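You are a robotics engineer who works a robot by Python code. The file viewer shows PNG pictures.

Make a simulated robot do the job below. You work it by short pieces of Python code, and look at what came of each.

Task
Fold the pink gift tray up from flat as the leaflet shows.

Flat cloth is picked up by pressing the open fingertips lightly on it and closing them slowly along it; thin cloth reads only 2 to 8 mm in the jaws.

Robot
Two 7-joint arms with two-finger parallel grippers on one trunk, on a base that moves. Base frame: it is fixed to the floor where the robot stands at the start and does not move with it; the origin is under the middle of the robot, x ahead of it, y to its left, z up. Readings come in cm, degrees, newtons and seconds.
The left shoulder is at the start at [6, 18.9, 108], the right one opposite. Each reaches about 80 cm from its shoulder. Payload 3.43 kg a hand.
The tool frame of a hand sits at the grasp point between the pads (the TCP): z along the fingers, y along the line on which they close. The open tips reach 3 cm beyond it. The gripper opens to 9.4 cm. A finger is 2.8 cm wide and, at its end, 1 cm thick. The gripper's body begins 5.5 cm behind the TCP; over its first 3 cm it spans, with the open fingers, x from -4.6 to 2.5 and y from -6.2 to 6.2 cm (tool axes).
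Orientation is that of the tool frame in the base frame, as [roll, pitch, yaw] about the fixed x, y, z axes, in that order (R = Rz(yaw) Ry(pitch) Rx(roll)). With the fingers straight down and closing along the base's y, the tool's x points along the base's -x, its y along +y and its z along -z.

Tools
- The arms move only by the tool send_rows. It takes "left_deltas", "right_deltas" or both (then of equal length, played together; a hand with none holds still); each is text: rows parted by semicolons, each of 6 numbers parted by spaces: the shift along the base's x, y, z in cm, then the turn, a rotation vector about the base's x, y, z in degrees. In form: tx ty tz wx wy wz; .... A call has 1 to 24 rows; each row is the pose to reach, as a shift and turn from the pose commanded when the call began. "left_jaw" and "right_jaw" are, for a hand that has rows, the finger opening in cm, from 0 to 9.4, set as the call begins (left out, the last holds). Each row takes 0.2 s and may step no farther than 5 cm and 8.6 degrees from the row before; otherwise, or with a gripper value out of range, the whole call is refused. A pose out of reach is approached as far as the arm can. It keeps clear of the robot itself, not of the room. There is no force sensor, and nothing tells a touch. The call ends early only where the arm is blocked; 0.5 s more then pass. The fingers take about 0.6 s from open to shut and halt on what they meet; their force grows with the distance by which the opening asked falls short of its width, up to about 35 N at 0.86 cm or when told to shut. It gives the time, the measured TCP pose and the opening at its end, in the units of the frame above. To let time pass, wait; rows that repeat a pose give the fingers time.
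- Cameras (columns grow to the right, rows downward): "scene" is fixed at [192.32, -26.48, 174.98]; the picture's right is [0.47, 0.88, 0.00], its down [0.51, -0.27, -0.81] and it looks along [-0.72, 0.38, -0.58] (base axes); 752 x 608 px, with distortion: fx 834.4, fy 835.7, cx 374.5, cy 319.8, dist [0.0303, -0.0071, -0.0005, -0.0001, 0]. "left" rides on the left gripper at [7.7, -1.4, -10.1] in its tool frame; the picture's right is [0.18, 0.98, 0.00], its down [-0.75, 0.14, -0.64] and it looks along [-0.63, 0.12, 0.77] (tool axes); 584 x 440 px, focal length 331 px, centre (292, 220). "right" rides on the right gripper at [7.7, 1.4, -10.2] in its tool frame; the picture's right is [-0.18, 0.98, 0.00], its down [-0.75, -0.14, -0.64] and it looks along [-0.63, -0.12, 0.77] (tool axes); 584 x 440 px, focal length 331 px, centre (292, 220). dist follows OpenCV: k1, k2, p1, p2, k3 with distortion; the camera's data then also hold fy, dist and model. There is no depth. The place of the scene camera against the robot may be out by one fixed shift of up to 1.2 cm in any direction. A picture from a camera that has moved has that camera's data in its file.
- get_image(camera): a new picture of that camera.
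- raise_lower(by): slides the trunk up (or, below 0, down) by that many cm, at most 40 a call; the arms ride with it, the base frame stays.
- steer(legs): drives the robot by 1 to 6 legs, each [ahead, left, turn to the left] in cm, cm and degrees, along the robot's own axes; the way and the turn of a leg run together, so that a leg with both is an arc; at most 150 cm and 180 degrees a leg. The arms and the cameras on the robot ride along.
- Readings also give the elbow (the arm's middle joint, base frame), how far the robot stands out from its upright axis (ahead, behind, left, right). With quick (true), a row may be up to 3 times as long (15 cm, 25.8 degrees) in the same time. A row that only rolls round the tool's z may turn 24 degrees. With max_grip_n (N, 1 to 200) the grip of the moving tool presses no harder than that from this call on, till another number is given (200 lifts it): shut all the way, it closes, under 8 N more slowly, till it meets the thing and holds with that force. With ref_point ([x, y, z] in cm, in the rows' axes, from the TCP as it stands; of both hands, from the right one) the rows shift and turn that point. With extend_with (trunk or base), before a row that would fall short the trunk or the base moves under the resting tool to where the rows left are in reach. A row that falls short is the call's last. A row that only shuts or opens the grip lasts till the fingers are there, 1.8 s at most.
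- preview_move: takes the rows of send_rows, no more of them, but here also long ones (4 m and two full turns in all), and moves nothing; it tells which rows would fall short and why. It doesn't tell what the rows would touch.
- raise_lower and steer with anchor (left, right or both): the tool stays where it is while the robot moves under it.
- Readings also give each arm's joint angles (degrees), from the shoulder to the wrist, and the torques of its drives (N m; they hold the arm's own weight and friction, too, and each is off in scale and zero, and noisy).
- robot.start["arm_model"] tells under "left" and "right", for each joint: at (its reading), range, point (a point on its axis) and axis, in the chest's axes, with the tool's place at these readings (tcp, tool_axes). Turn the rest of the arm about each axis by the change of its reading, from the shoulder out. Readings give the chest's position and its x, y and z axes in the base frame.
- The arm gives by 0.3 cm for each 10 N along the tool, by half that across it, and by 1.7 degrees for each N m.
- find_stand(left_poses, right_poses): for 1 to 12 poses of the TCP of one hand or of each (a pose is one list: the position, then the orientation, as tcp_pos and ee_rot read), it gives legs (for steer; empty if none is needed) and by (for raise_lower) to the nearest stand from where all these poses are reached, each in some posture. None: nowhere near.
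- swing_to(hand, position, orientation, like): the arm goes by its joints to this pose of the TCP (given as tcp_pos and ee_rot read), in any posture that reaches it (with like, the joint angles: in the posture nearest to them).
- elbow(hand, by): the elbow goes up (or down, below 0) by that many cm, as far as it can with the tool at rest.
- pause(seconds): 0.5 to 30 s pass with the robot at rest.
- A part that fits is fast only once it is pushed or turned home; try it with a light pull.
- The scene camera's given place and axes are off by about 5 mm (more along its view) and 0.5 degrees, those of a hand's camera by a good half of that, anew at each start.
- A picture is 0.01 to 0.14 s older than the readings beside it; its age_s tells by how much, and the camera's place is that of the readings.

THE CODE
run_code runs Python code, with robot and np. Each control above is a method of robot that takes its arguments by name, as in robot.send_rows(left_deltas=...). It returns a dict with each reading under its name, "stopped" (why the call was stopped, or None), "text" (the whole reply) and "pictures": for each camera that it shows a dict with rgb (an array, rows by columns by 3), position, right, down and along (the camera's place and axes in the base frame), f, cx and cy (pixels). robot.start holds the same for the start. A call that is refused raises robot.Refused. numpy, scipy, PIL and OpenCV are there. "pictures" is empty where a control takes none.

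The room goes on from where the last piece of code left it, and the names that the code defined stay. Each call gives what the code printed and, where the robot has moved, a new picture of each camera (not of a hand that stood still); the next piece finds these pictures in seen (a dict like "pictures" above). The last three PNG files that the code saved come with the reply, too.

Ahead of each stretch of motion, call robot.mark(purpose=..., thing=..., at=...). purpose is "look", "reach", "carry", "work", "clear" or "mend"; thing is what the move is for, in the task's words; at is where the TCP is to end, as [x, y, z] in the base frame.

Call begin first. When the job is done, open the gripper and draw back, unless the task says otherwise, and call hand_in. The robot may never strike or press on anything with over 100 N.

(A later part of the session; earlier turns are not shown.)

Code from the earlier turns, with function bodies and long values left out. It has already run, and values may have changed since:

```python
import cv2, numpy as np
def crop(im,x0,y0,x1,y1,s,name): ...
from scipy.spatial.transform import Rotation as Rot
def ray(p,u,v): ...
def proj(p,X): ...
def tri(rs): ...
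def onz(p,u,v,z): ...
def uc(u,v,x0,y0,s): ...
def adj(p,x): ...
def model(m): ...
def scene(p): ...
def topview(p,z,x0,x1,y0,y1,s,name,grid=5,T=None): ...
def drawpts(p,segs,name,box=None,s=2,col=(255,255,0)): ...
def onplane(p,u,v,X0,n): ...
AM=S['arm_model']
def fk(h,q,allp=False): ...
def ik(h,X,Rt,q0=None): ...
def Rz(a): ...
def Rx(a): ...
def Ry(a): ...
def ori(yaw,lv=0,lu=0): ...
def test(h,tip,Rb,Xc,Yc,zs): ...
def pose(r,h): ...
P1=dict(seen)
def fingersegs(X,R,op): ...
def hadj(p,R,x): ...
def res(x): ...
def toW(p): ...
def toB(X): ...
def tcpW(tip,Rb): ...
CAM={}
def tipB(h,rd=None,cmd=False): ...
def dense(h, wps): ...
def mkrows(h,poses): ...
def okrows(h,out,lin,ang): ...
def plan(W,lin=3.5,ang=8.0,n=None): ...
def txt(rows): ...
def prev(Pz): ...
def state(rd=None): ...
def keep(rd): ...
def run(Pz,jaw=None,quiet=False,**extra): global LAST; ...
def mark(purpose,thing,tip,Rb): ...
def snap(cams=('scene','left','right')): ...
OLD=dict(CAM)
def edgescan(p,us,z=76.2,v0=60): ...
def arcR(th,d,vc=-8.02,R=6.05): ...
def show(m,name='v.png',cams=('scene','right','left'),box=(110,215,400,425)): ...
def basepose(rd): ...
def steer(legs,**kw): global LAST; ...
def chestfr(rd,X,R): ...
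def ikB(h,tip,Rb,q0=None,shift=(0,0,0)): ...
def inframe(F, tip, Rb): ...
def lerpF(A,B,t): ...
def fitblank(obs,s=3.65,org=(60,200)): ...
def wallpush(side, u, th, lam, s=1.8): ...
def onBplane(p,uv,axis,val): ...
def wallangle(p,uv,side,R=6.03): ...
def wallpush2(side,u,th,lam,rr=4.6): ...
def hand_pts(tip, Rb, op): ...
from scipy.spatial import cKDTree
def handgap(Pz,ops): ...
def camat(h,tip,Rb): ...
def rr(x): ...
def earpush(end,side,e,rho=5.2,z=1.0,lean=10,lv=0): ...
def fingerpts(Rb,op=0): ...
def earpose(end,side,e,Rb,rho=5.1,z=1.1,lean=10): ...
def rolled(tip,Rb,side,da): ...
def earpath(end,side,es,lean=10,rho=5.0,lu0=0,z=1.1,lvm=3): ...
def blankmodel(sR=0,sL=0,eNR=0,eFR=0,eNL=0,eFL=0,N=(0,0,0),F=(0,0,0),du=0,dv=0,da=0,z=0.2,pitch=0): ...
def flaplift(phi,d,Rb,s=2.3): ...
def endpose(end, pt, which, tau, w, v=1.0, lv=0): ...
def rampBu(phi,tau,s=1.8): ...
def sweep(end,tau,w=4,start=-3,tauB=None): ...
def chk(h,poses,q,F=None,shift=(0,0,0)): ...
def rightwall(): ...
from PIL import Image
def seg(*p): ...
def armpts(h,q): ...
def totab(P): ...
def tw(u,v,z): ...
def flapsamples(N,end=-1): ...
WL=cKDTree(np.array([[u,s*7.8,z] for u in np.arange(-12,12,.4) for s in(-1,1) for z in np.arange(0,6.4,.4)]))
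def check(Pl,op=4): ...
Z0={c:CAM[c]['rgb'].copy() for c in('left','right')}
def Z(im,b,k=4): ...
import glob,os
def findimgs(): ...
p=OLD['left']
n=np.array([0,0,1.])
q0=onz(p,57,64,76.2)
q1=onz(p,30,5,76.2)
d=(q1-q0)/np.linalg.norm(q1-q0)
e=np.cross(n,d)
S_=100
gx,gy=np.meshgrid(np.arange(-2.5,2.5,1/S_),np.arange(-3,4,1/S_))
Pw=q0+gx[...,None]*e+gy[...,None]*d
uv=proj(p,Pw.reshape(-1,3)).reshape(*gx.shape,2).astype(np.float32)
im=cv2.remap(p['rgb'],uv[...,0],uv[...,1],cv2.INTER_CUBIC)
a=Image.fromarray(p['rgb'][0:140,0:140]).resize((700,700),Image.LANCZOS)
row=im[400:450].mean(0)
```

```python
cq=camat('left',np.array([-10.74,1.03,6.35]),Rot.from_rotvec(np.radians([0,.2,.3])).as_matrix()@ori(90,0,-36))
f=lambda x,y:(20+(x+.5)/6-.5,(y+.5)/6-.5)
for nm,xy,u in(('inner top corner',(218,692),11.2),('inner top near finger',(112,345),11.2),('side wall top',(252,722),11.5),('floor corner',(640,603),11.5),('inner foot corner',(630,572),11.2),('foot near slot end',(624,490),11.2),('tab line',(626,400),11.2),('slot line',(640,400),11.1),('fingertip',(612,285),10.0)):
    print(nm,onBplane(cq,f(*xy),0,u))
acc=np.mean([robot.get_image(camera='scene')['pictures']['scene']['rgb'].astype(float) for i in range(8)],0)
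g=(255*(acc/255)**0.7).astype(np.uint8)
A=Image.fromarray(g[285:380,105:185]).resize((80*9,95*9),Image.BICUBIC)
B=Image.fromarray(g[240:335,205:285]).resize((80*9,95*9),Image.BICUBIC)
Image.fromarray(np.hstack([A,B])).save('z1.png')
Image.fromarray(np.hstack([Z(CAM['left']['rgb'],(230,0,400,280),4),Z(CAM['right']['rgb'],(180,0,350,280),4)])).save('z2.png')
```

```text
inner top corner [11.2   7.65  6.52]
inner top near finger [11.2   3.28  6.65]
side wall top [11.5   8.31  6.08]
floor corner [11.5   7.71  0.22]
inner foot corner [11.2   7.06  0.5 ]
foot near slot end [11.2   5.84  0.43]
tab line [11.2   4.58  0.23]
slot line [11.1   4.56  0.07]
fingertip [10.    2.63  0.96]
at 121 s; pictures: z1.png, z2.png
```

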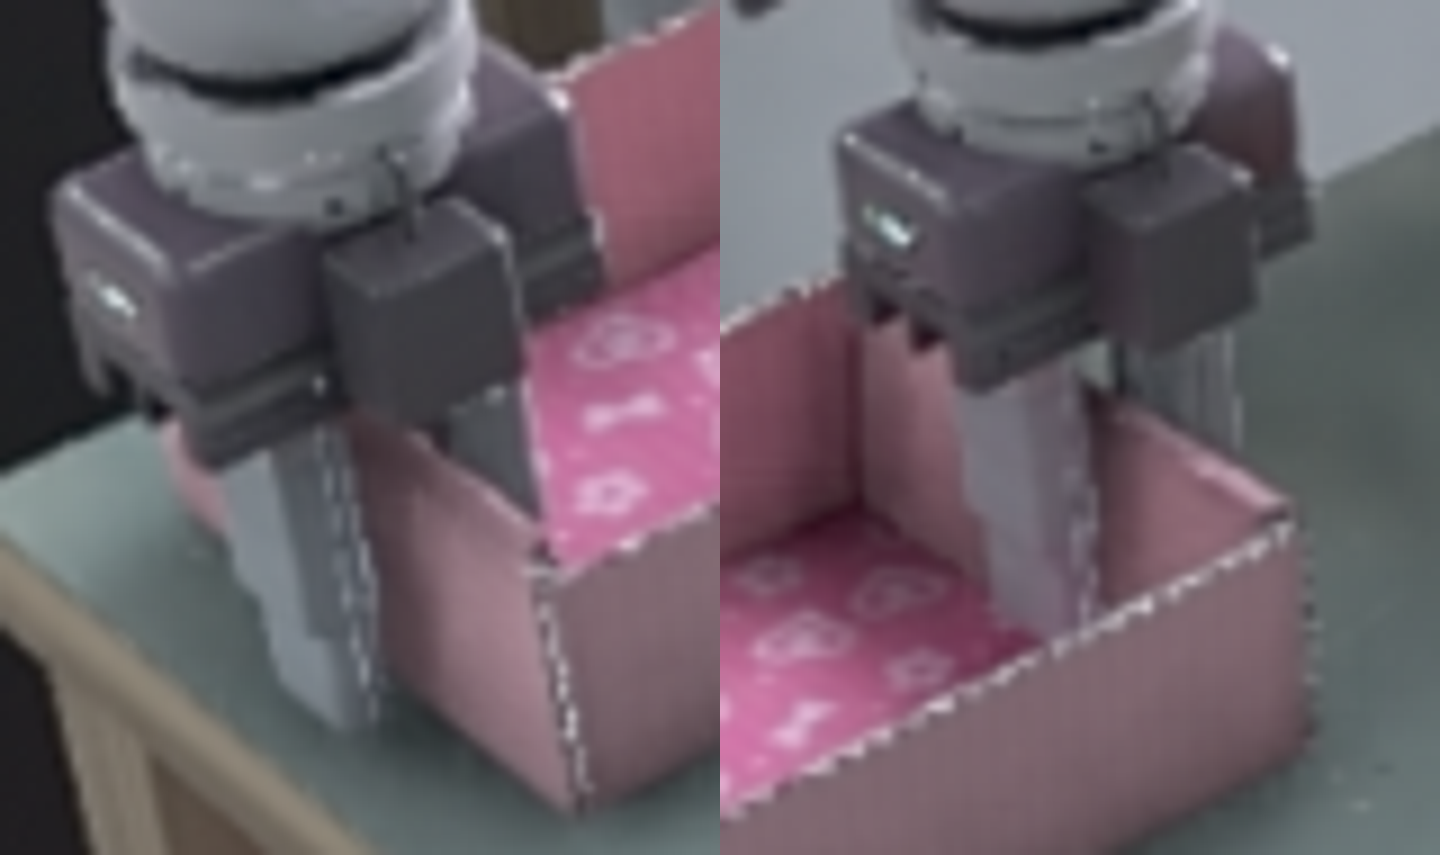

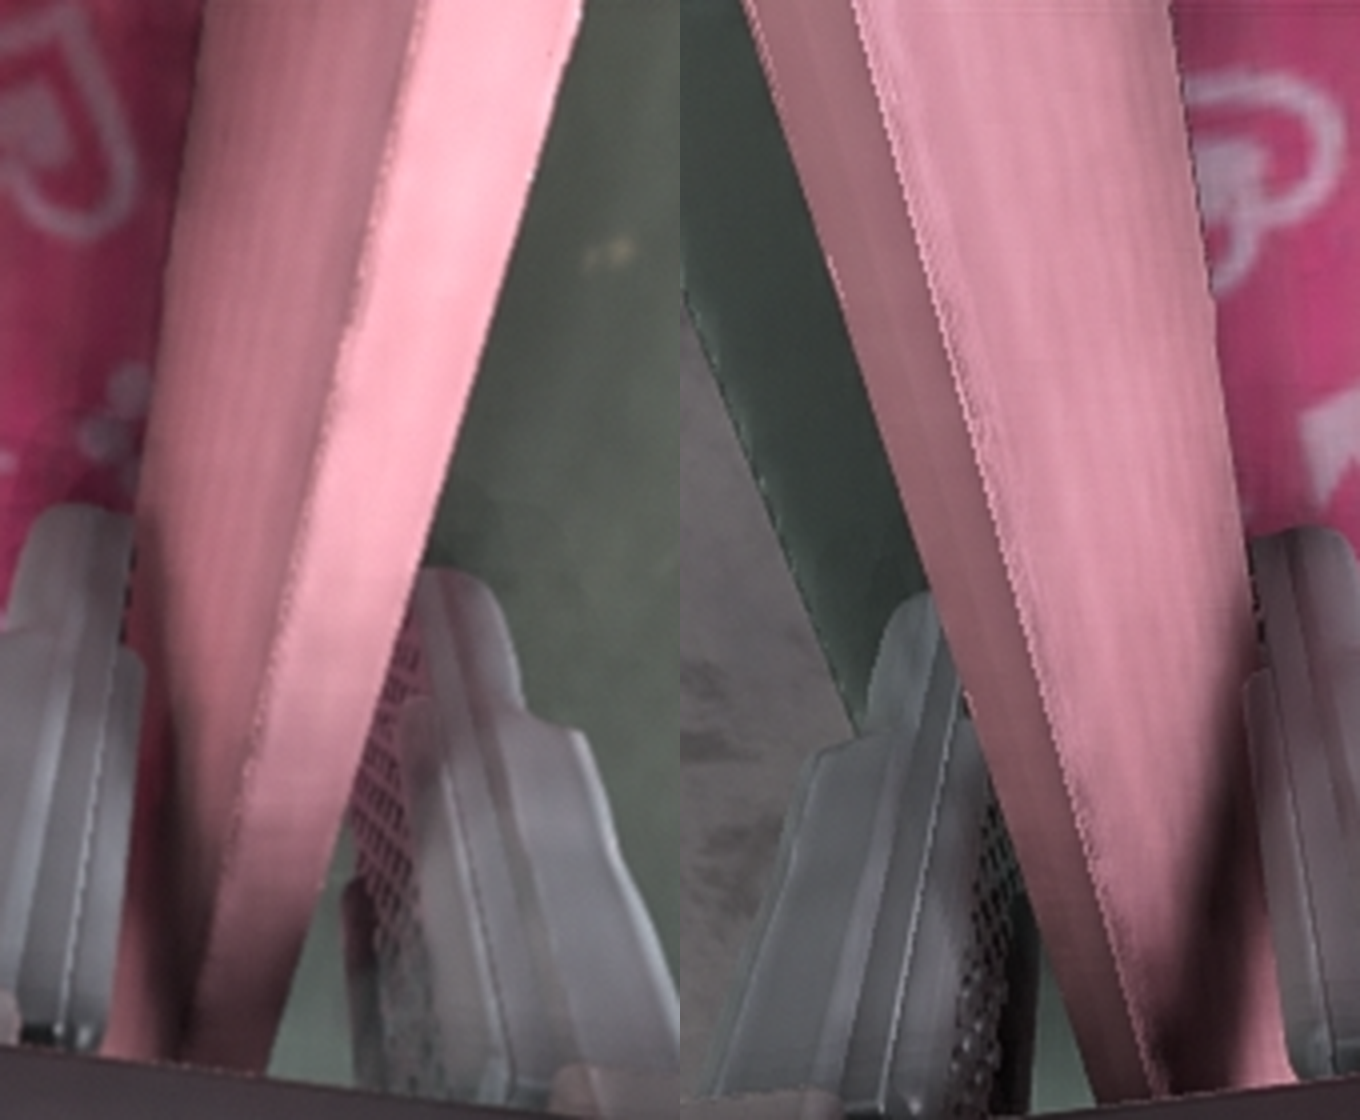

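```python
pl=(np.array([-12.0,1.0,1.25]),ori(90));pr=(np.array([11.6,1.05,1.45]),ori(90))
mark('mend','near inner wall: press it out against the ears again',*pl)
rd=run({'left':[pl]},jaw={'left':0},max_grip_n=200)
mark('mend','far inner wall: press it out against the ears again',*pr)
if not rd['stopped']: rd=run({'right':[(np.array([11.62,1.05,1.0]),ori(90)),pr]},quiet=True)
if not rd['stopped']: rd=run({'right':[pr]},jaw={'right':0},max_grip_n=200)
print({k:v for k,v in rd.items() if 'torq' in k})
snap();Z1={c:CAM[c]['rgb'].copy() for c in('left','right')}
Image.fromarray(np.vstack([np.hstack([Z(Z0['left'],(230,0,400,160)),Z(CAM['left']['rgb'],(230,0,400,160))]),np.hstack([Z(Z0['right'],(190,0,360,160)),Z(CAM['right']['rgb'],(190,0,360,160))])])).save('z1.png')
```

```text
t 121.8
left tip [-11.97   0.78   1.15] err [ 0.03 -0.22 -0.1 ] rot err [-0.  -0.2 -0.3] open 1.28 q [-14.0, 49.2, 4.7, 107.4, 0.7, 18.5, 13.5]
right tip [11.67  1.13  0.36] err [ 0.02  0.08 -0.19] rot err [ 0.4 -0.2 -0.2] open 2.89 q [-7.1, 36.7, 30.0, 92.7, -0.8, 19.9, 7.9]
t 123.4
left tip [-11.82   0.96   1.33] err [ 0.18 -0.04  0.08] rot err [-0.  -0.6 -0.2] open 1.29 q [-14.0, 49.1, 4.7, 107.4, 1.5, 18.6, 12.6]
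right tip [11.66  0.99  1.44] err [ 0.06 -0.06 -0.01] rot err [ 0.5 -0.6 -0.2] open 1.25 q [-7.4, 35.1, 29.7, 93.7, -1.8, 20.9, 9.0]
{'left_joint torques': [2.27, -13.23, -7.04, -1.57, -0.4, 0.32, -0.04], 'right_joint torques': [1.61, -13.42, -8.6, -2.89, -0.27, 0.17, -0.03]}
at 124 s; pictures: scene, right, left, z1.png
```

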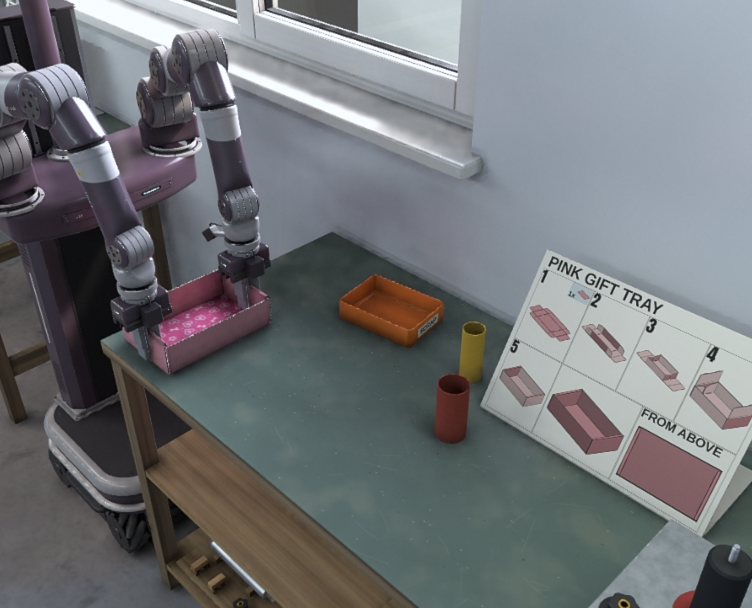

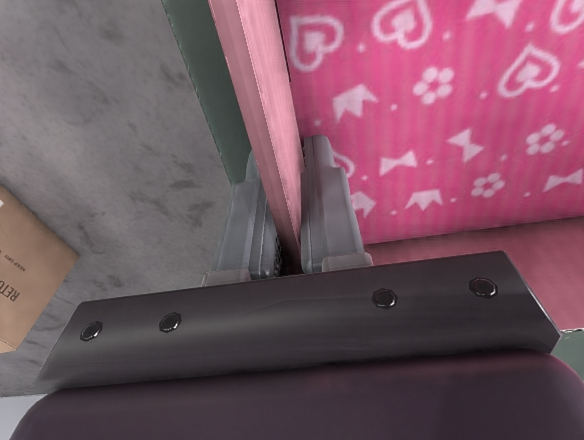

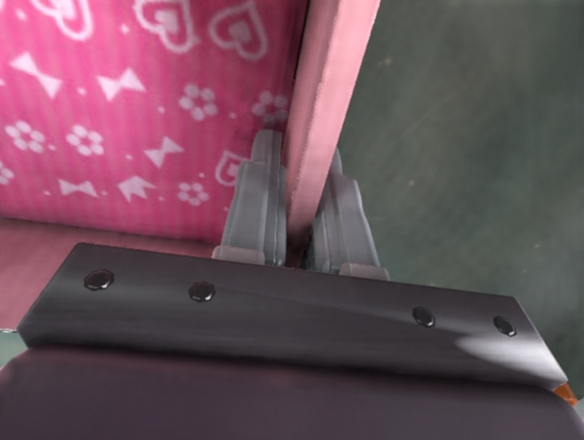

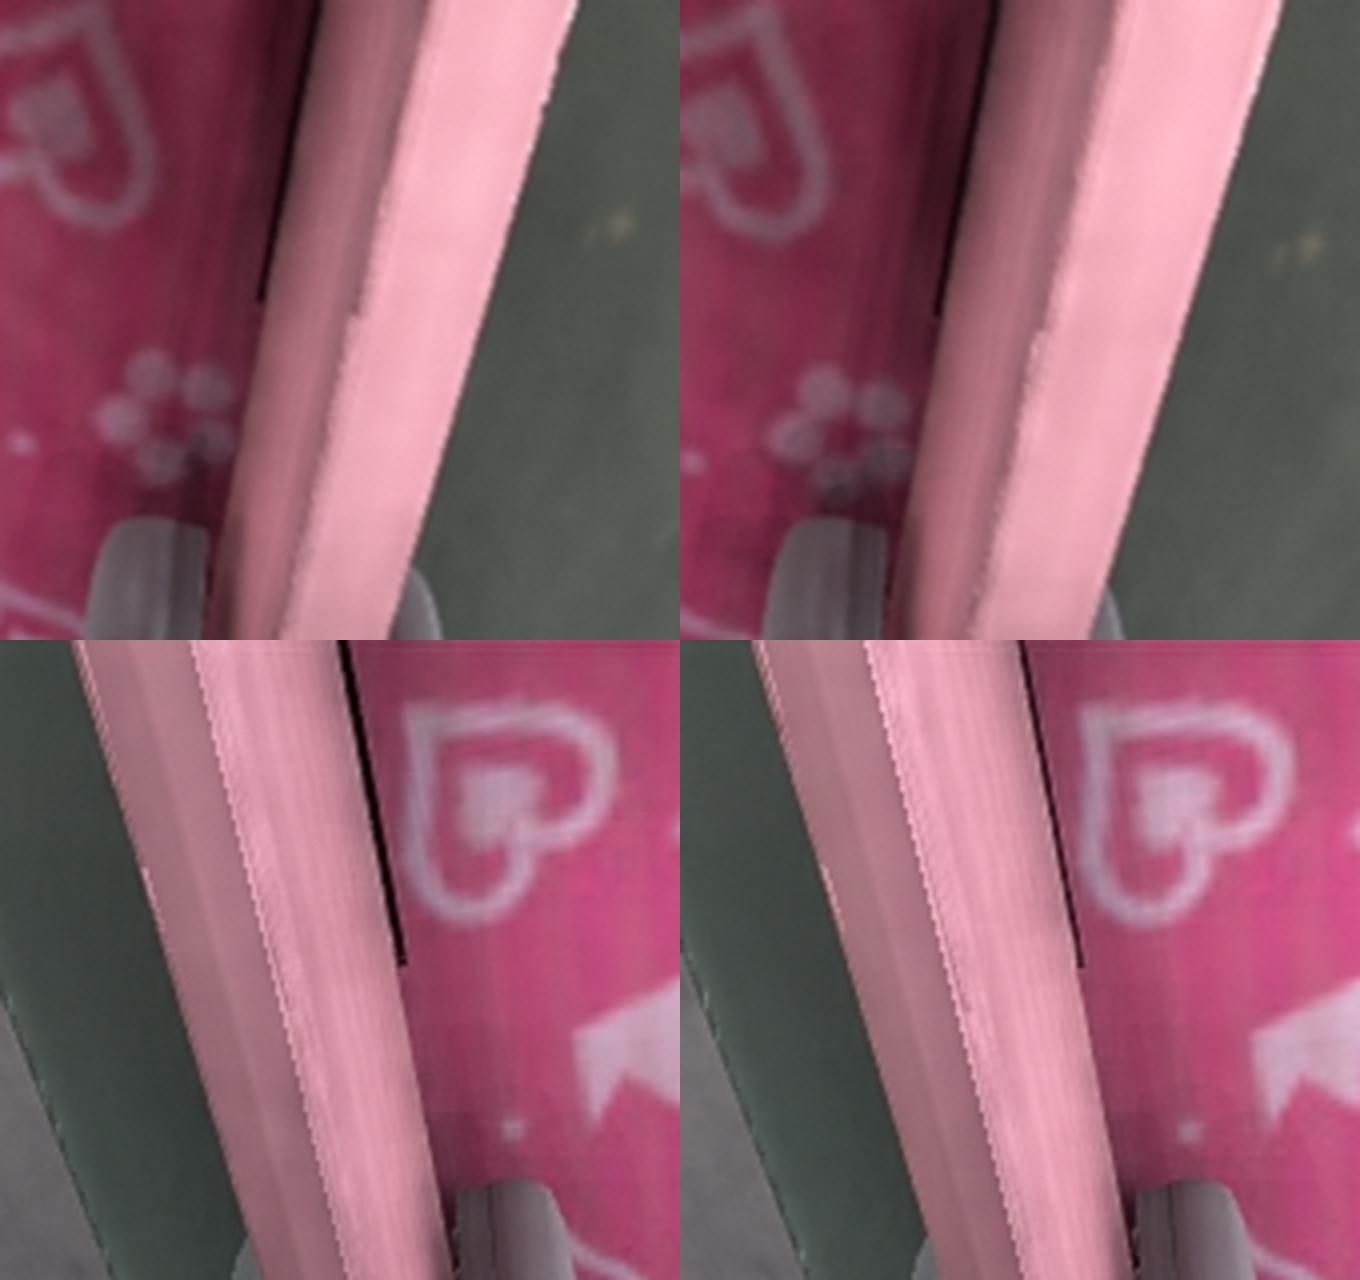

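```python
Pz={'left':[(np.array([u,1.0,z]),ori(90)) for u,z in((-12.15,1.1),(-12.3,0.75),(-12.3,0.4),(-12.3,0.1))],
    'right':[(np.array([u,1.05,z]),ori(90)) for u,z in((11.75,1.05),(11.9,0.65),(11.9,0.3),(11.9,0.0))]}
mark('work','both inner walls: press them out and down into their slots',*Pz['left'][-1])
rd=run(Pz,jaw={'left':0,'right':0},max_grip_n=14)
print({k:v for k,v in rd.items() if 'torq' in k})
snap();Z2={c:CAM[c]['rgb'].copy() for c in('left','right')}
Image.fromarray(np.vstack([np.hstack([Z(Z1['left'],(230,0,400,160)),Z(CAM['left']['rgb'],(230,0,400,160))]),np.hstack([Z(Z1['right'],(190,0,360,160)),Z(CAM['right']['rgb'],(190,0,360,160))])])).save('z1.png')
```

```text
t 124.6
left tip [-12.03   0.89   1.1 ] err [ 0.27 -0.11  1.  ] rot err [ 0.3 -0.  -0.2] open 1.35 q [-14.2, 50.1, 4.7, 106.3, -0.3, 18.7, 14.7]
right tip [11.58  1.15  0.94] err [-0.32  0.1   0.94] rot err [ 0.6 -0.4 -0.2] open 1.3 q [-7.1, 36.8, 29.7, 92.3, -1.1, 20.7, 8.0]
{'left_joint torques': [6.54, -4.9, -0.99, 0.64, -1.09, 0.22, 0.0], 'right_joint torques': [7.14, -4.49, -1.21, 0.92, -1.38, 0.23, 0.01]}
at 125 s; pictures: scene, right, z1.png
```

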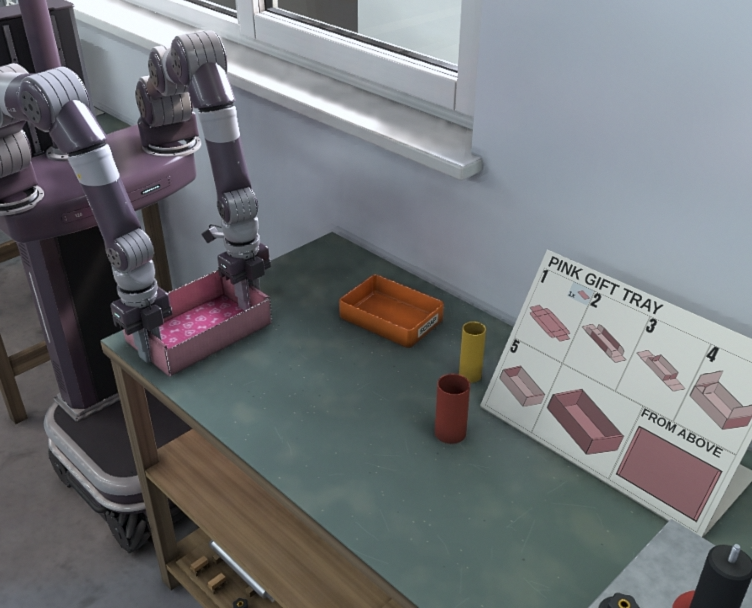

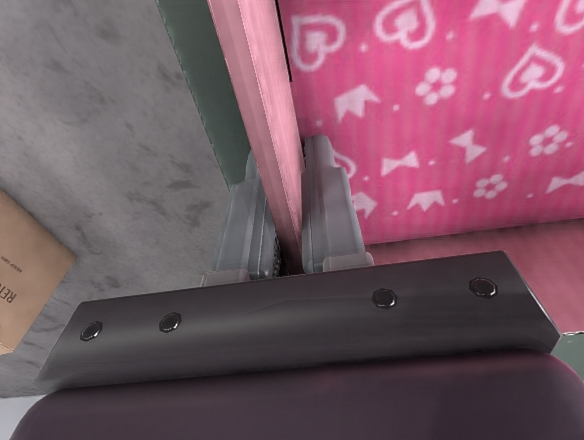

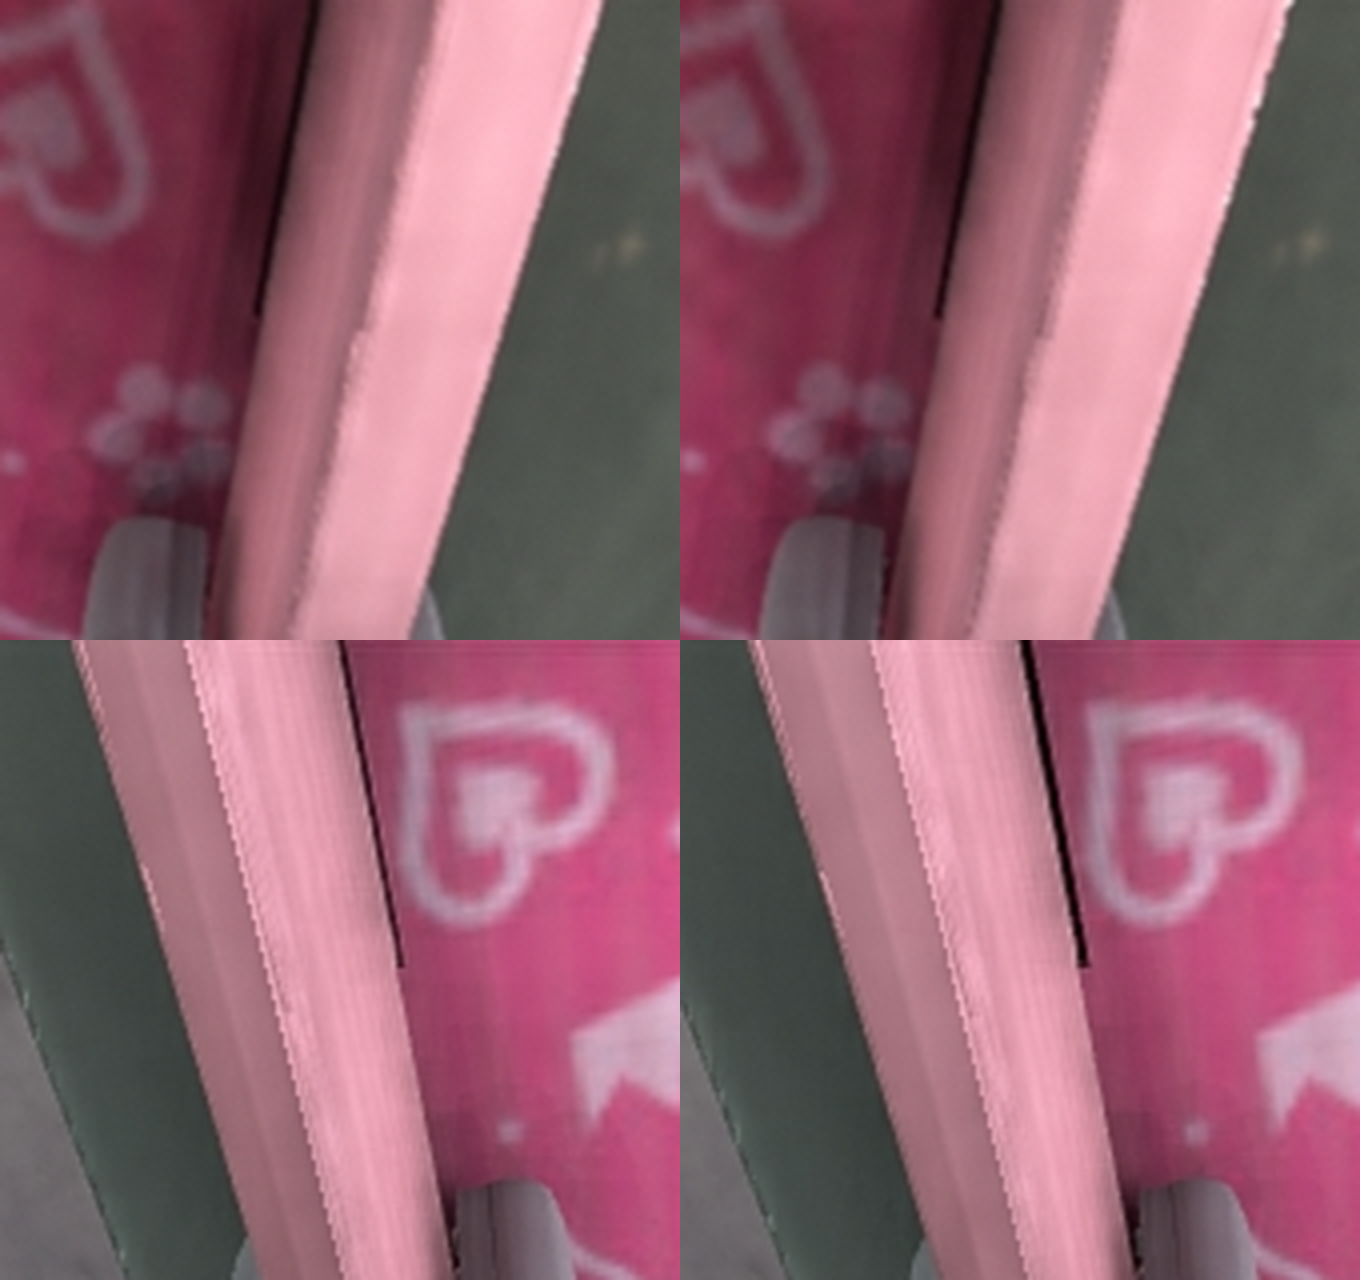

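```python
Pz={h:[tipB(h,cmd=True)] for h in('left','right')}
rd=run(Pz,jaw={'left':0,'right':0},max_grip_n=9)
print({k:v for k,v in rd.items() if 'torq' in k})
snap();Z3={c:CAM[c]['rgb'].copy() for c in('left','right')}
Image.fromarray(np.vstack([np.hstack([Z(Z2['left'],(230,0,400,160)),Z(CAM['left']['rgb'],(230,0,400,160))]),np.hstack([Z(Z2['right'],(190,0,360,160)),Z(CAM['right']['rgb'],(190,0,360,160))])])).save('z1.png')
```

```text
t 125.7
left tip [-12.05   1.07   0.7 ] err [0.25 0.07 0.6 ] rot err [0.5 0.1 0.1] open 1.4 q [-14.2, 50.2, 5.0, 106.5, -0.7, 17.9, 15.2]
right tip [11.59  1.14  0.46] err [-0.31  0.09  0.46] rot err [ 0.7 -0.3 -0. ] open 1.34 q [-7.2, 36.8, 30.1, 92.6, -1.5, 19.8, 8.4]
{'left_joint torques': [7.47, -8.71, -2.87, 0.57, -1.08, 0.46, 0.0], 'right_joint torques': [7.47, -7.92, -3.67, -0.24, -1.44, 0.35, 0.01]}
at 126 s; pictures: scene, right, left, z1.png
```

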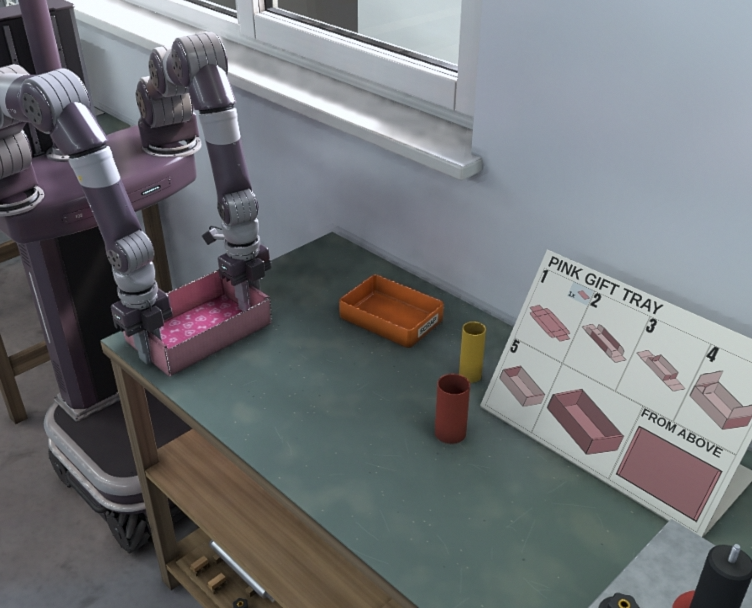

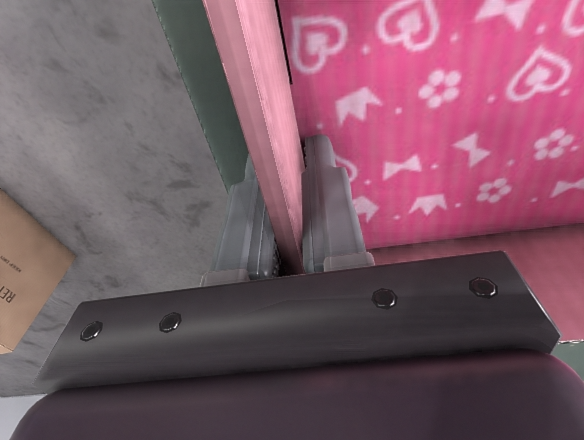

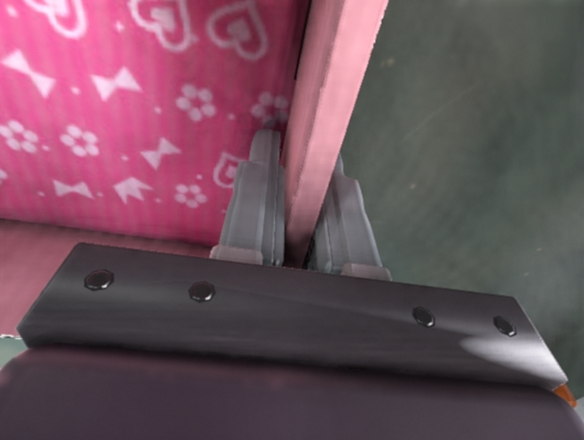

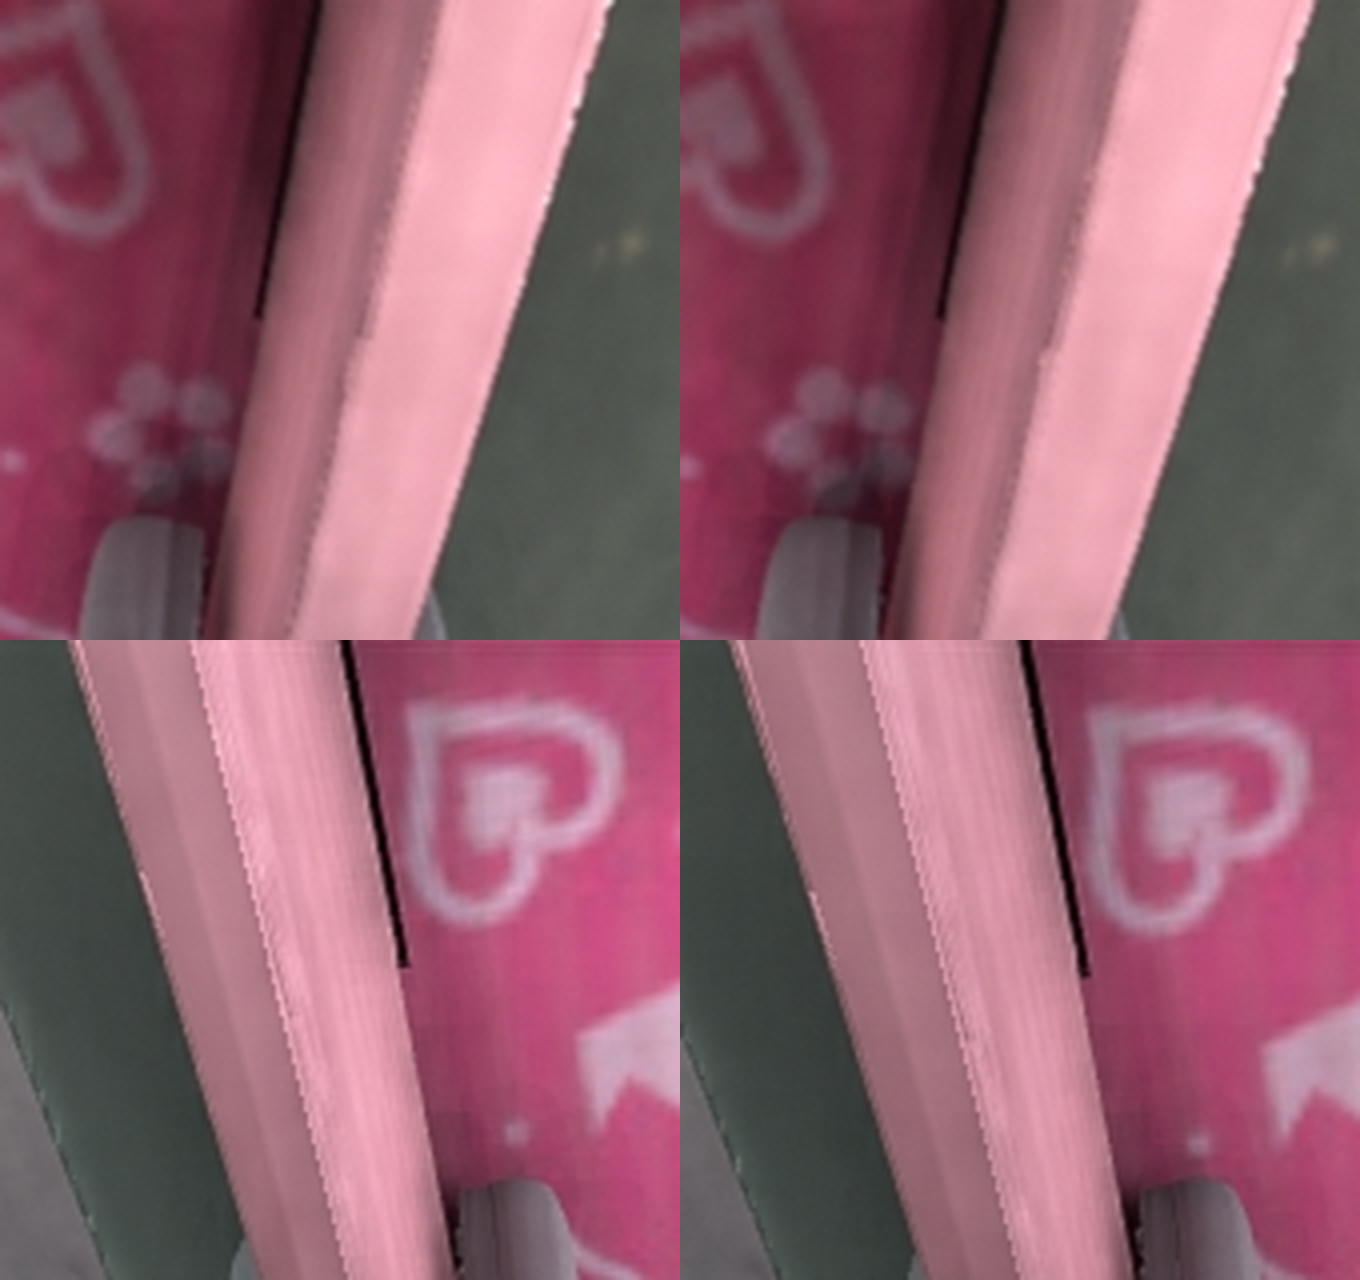

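```python
Pz={'left':[(np.array([-12.03,1.0,0.65]),ori(90))],'right':[(np.array([11.6,1.05,0.55]),ori(90))]}
mark('work','inner walls: check that the tabs hold',*Pz['left'][-1])
rd=run(Pz,jaw={'left':2.4,'right':2.4})
snap();Z4={c:CAM[c]['rgb'].copy() for c in('left','right')}
Image.fromarray(np.vstack([np.hstack([Z(Z3['left'],(230,0,400,160)),Z(CAM['left']['rgb'],(230,0,400,160))]),np.hstack([Z(Z3['right'],(190,0,360,160)),Z(CAM['right']['rgb'],(190,0,360,160))])])).save('z1.png')
```

```text
t 126.7
left tip [-11.96   0.94   0.75] err [ 0.07 -0.06  0.1 ] rot err [-0.2 -0.   0.2] open 2.37 q [-14.0, 50.0, 5.0, 106.6, -0.2, 18.4, 14.6]
right tip [11.81  0.86  0.51] err [ 0.21 -0.19 -0.04] rot err [ 0.1 -0.3 -0. ] open 2.43 q [-7.1, 36.6, 30.0, 92.7, -1.1, 20.5, 7.9]
at 127 s; pictures: scene, right, left, z1.png
```

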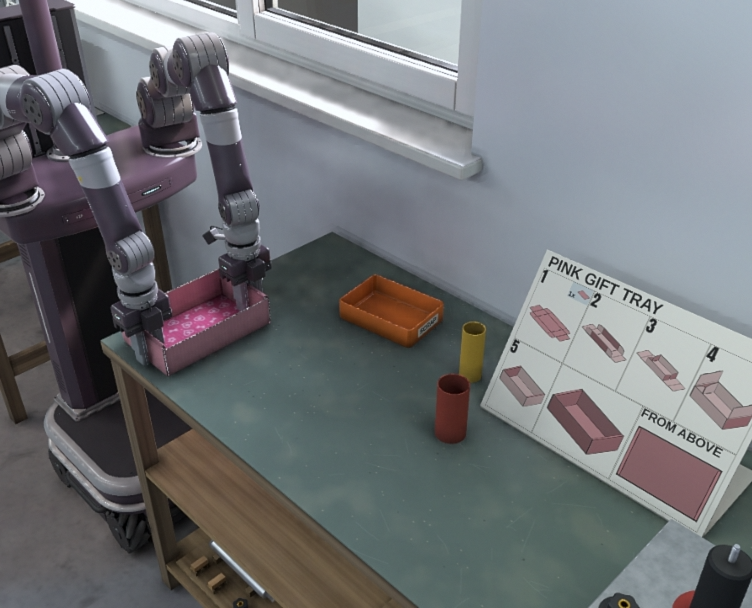

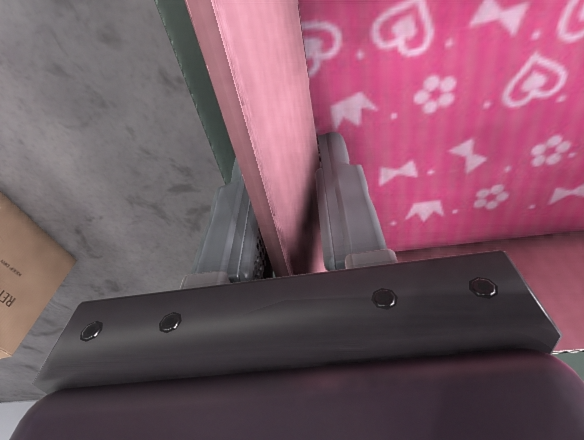

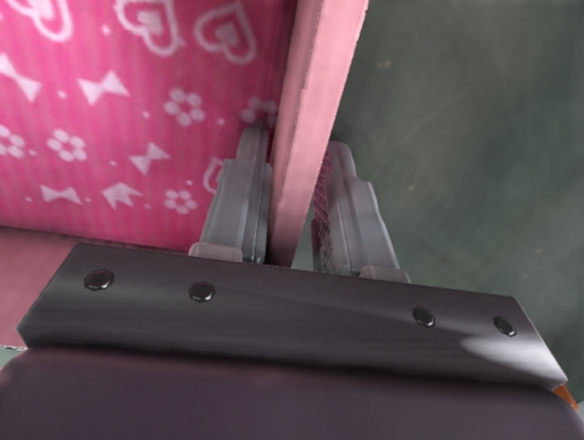

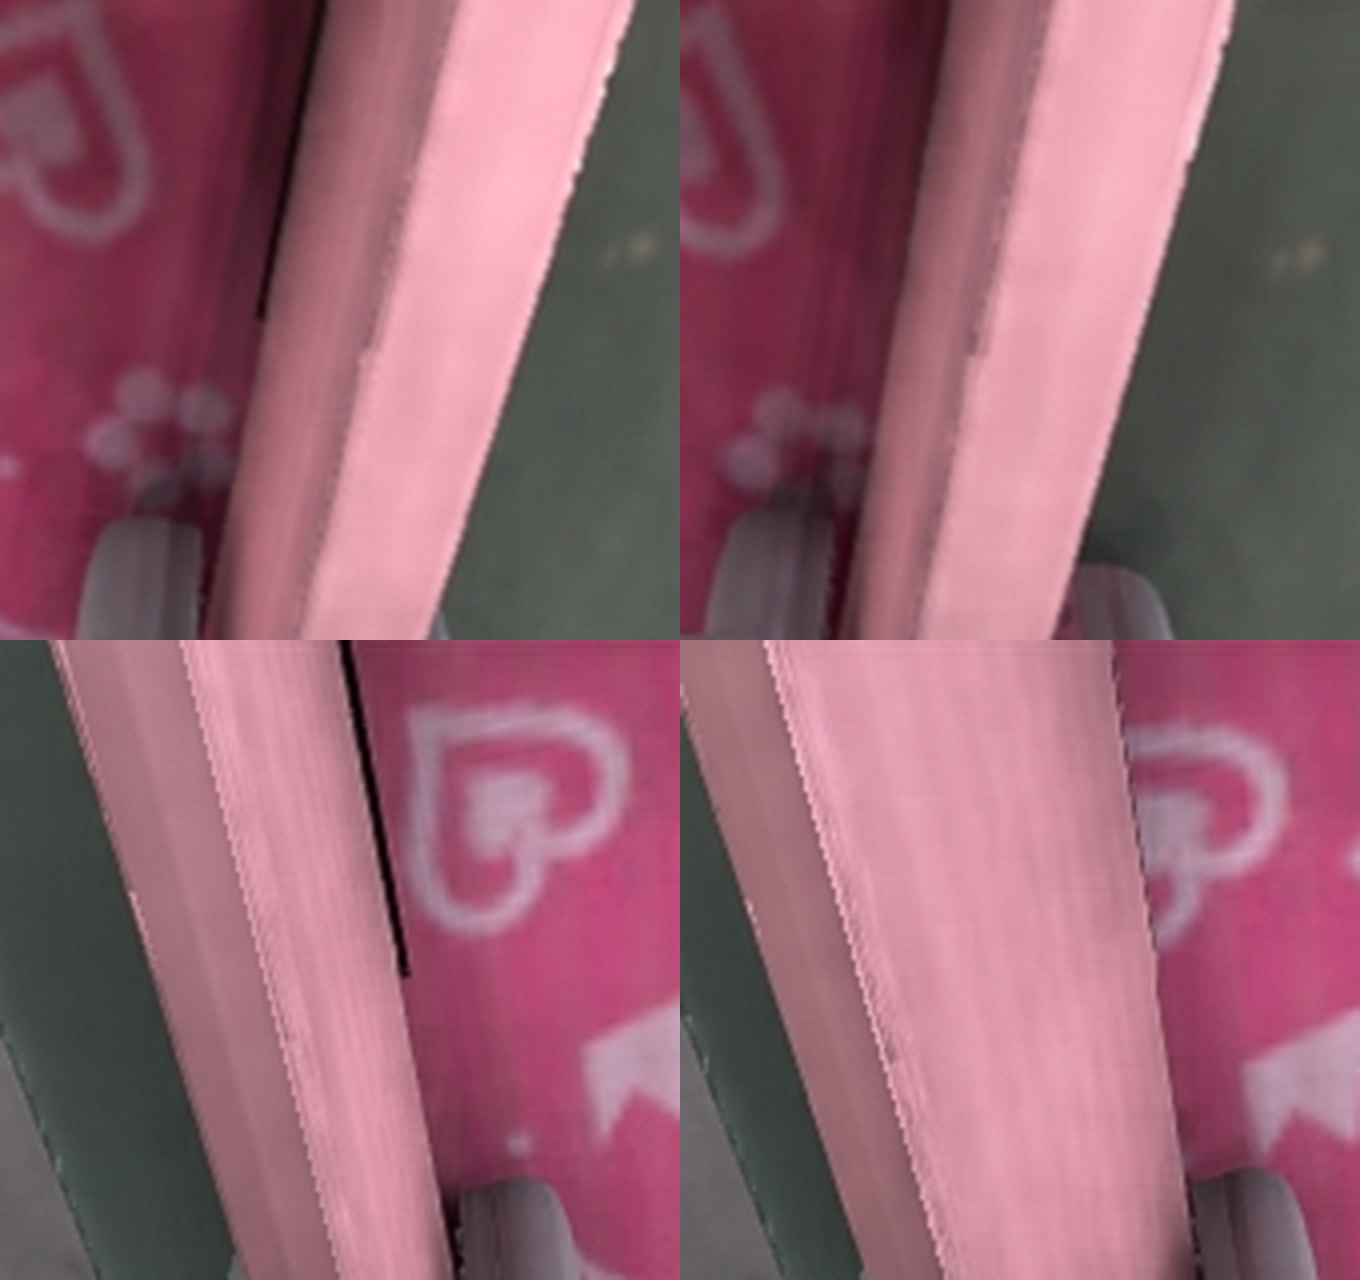

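```python
def armseg(h,q):
    P=toB(armpts(h,q));return np.vstack([np.linspace(P[i],P[i+1],12) for i in(2,3,4)])
for nmR,PR in(('tilt22',(np.array([11.6,1.0,1.2]),ori(90,-22))),('tilt15 v-1.5',(np.array([11.6,-1.5,1.1]),ori(90,-15))),('shift',(np.array([11.6,-4.3,0.9]),ori(90)))):
    qR,eR=ikB('right',*PR);hR=hand_pts(*PR,1.3)
    print(nmR,np.round(qR),round(eR,2),'walls',WL.query(hR)[0].min().round(1))
    for yaw,lv,lu in((0,10,-20),(0,18,-20),(0,10,-30),(30,12,-22),(45,15,-25),(60,15,-30),(90,15,-35),(-30,10,-20)):
        PL=(np.array([11.3,4.8,6.7]),ori(yaw,lv,lu))
        qL,eL=ikB('left',*PL,[-30,50,0,90,0,30,-50]);hL=hand_pts(*PL,0.5)
        print('   ',(yaw,lv,lu),np.round(qL),round(eL,2),'gap',cKDTree(hR).query(hL)[0].min().round(1),'arms',cKDTree(armseg('right',qR)).query(armseg('left',qL))[0].min().round(1))
print(AM['left']['range'])
```

```text
tilt22 [ -9.  27.  39. 107.  12. -16.  -3.] 0.0 walls 3.9
    (0, 10, -20) [-28.  63.  -3.  73.  30.  49. -80.] 0.0 gap 1.1 arms 16.2
    (0, 18, -20) [-27.  70. -12.  74.  31.  55. -78.] 1.15 gap 2.1 arms 17.0
    (0, 10, -30) [-25.  60.   2.  77.  46.  46. -96.] 0.0 gap 1.3 arms 18.6
    (30, 12, -22) [-27.  64.  -3.  72.  33.  51. -52.] 0.0 gap 1.3 arms 17.0
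    (45, 15, -25) [-26.  66.  -4.  71.  36.  55. -39.] 0.0 gap 1.5 arms 18.0
    (60, 15, -30) [-24.  65.  -3.  74.  43.  53. -31.] 0.0 gap 1.7 arms 19.2
    (90, 15, -35) [-22.  65.  -2.  77.  51.  52.  -9.] 0.0 gap 1.6 arms 20.3
    (-30, 10, -20) [ -28.   63.   -2.   73.   30.   49. -110.] 0.0 gap 1.2 arms 16.2
tilt15 v-1.5 [ -9.  29.  33. 111.  15.  -9.  -6.] 0.0 walls 3.2
    (0, 10, -20) [-28.  63.  -3.  73.  30.  49. -80.] 0.0 gap 1.8 arms 16.0
    (0, 18, -20) [-27.  70. -12.  74.  31.  55. -78.] 1.15 gap 3.2 arms 16.8
    (0, 10, -30) [-25.  60.   2.  77.  46.  46. -96.] 0.0 gap 2.0 arms 18.4
    (30, 12, -22) [-27.  64.  -3.  72.  33.  51. -52.] 0.0 gap 1.9 arms 16.8
    (45, 15, -25) [-26.  66.  -4.  71.  36.  55. -39.] 0.0 gap 2.5 arms 17.9
    (60, 15, -30) [-24.  65.  -3.  74.  43.  53. -31.] 0.0 gap 2.8 arms 19.0
    (90, 15, -35) [-22.  65.  -2.  77.  51.  52.  -9.] 0.0 gap 1.7 arms 20.1
    (-30, 10, -20) [ -28.   63.   -2.   73.   30.   49. -110.] 0.0 gap 2.0 arms 16.0
shift [ -8.  29.  35. 103.  -0.  13.   8.] 0.0 walls 2.1
    (0, 10, -20) [-28.  63.  -3.  73.  30.  49. -80.] 0.0 gap 1.6 arms 15.0
    (0, 18, -20) [-27.  70. -12.  74.  31.  55. -78.] 1.15 gap 2.8 arms 15.9
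    (0, 10, -30) [-25.  60.   2.  77.  46.  46. -96.] 0.0 gap 1.5 arms 17.3
    (30, 12, -22) [-27.  64.  -3.  72.  33.  51. -52.] 0.0 gap 1.6 arms 15.8
    (45, 15, -25) [-26.  66.  -4.  71.  36.  55. -39.] 0.0 gap 2.3 arms 16.9
    (60, 15, -30) [-24.  65.  -3.  74.  43.  53. -31.] 0.0 gap 3.0 arms 18.0
    (90, 15, -35) [-22.  65.  -2.  77.  51.  52.  -9.] 0.0 gap 1.1 arms 19.1
    (-30, 10, -20) [ -28.   63.   -2.   73.   30.   49. -110.] 0.0 gap 1.1 arms 15.0
[[-129.0, 129.0], [-18.0, 155.0], [-26.0, 95.0], [2.0, 147.0], [-164.0, 164.0], [-115.0, 55.0], [-172.0, 172.0]]
at 127 s; pictures: none, as the robot has not moved
```

```python
Pz={'left':[(np.array([-11.6,1.0,1.2]),ori(90)),(np.array([-11.2,1.0,2.2]),ori(90))]}
mark('reach','top of the near end wall',*Pz['left'][-1])
rd=run(Pz,jaw={'left':4.5},max_grip_n=200)
snap()
show(None,box=(70,190,360,400),cams=('scene','left'))
Image.fromarray(Z(CAM['left']['rgb'],(230,0,430,200),6)).save('z1.png')
```

```text
t 127.8
left tip [-11.22   0.76   2.26] err [-0.02 -0.24  0.06] rot err [-0.2 -0.   0.2] open 4.54 q [-15.2, 47.9, 4.4, 107.3, -0.2, 20.6, 15.7]
right tip [11.67  1.08  0.45] err [ 0.07  0.03 -0.1 ] rot err [ 0.3 -0.5 -0. ] open 2.39 q [-7.3, 36.5, 30.1, 92.9, -1.6, 20.1, 8.6]
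at 128 s; pictures: scene, left, v.png, z1.png
```

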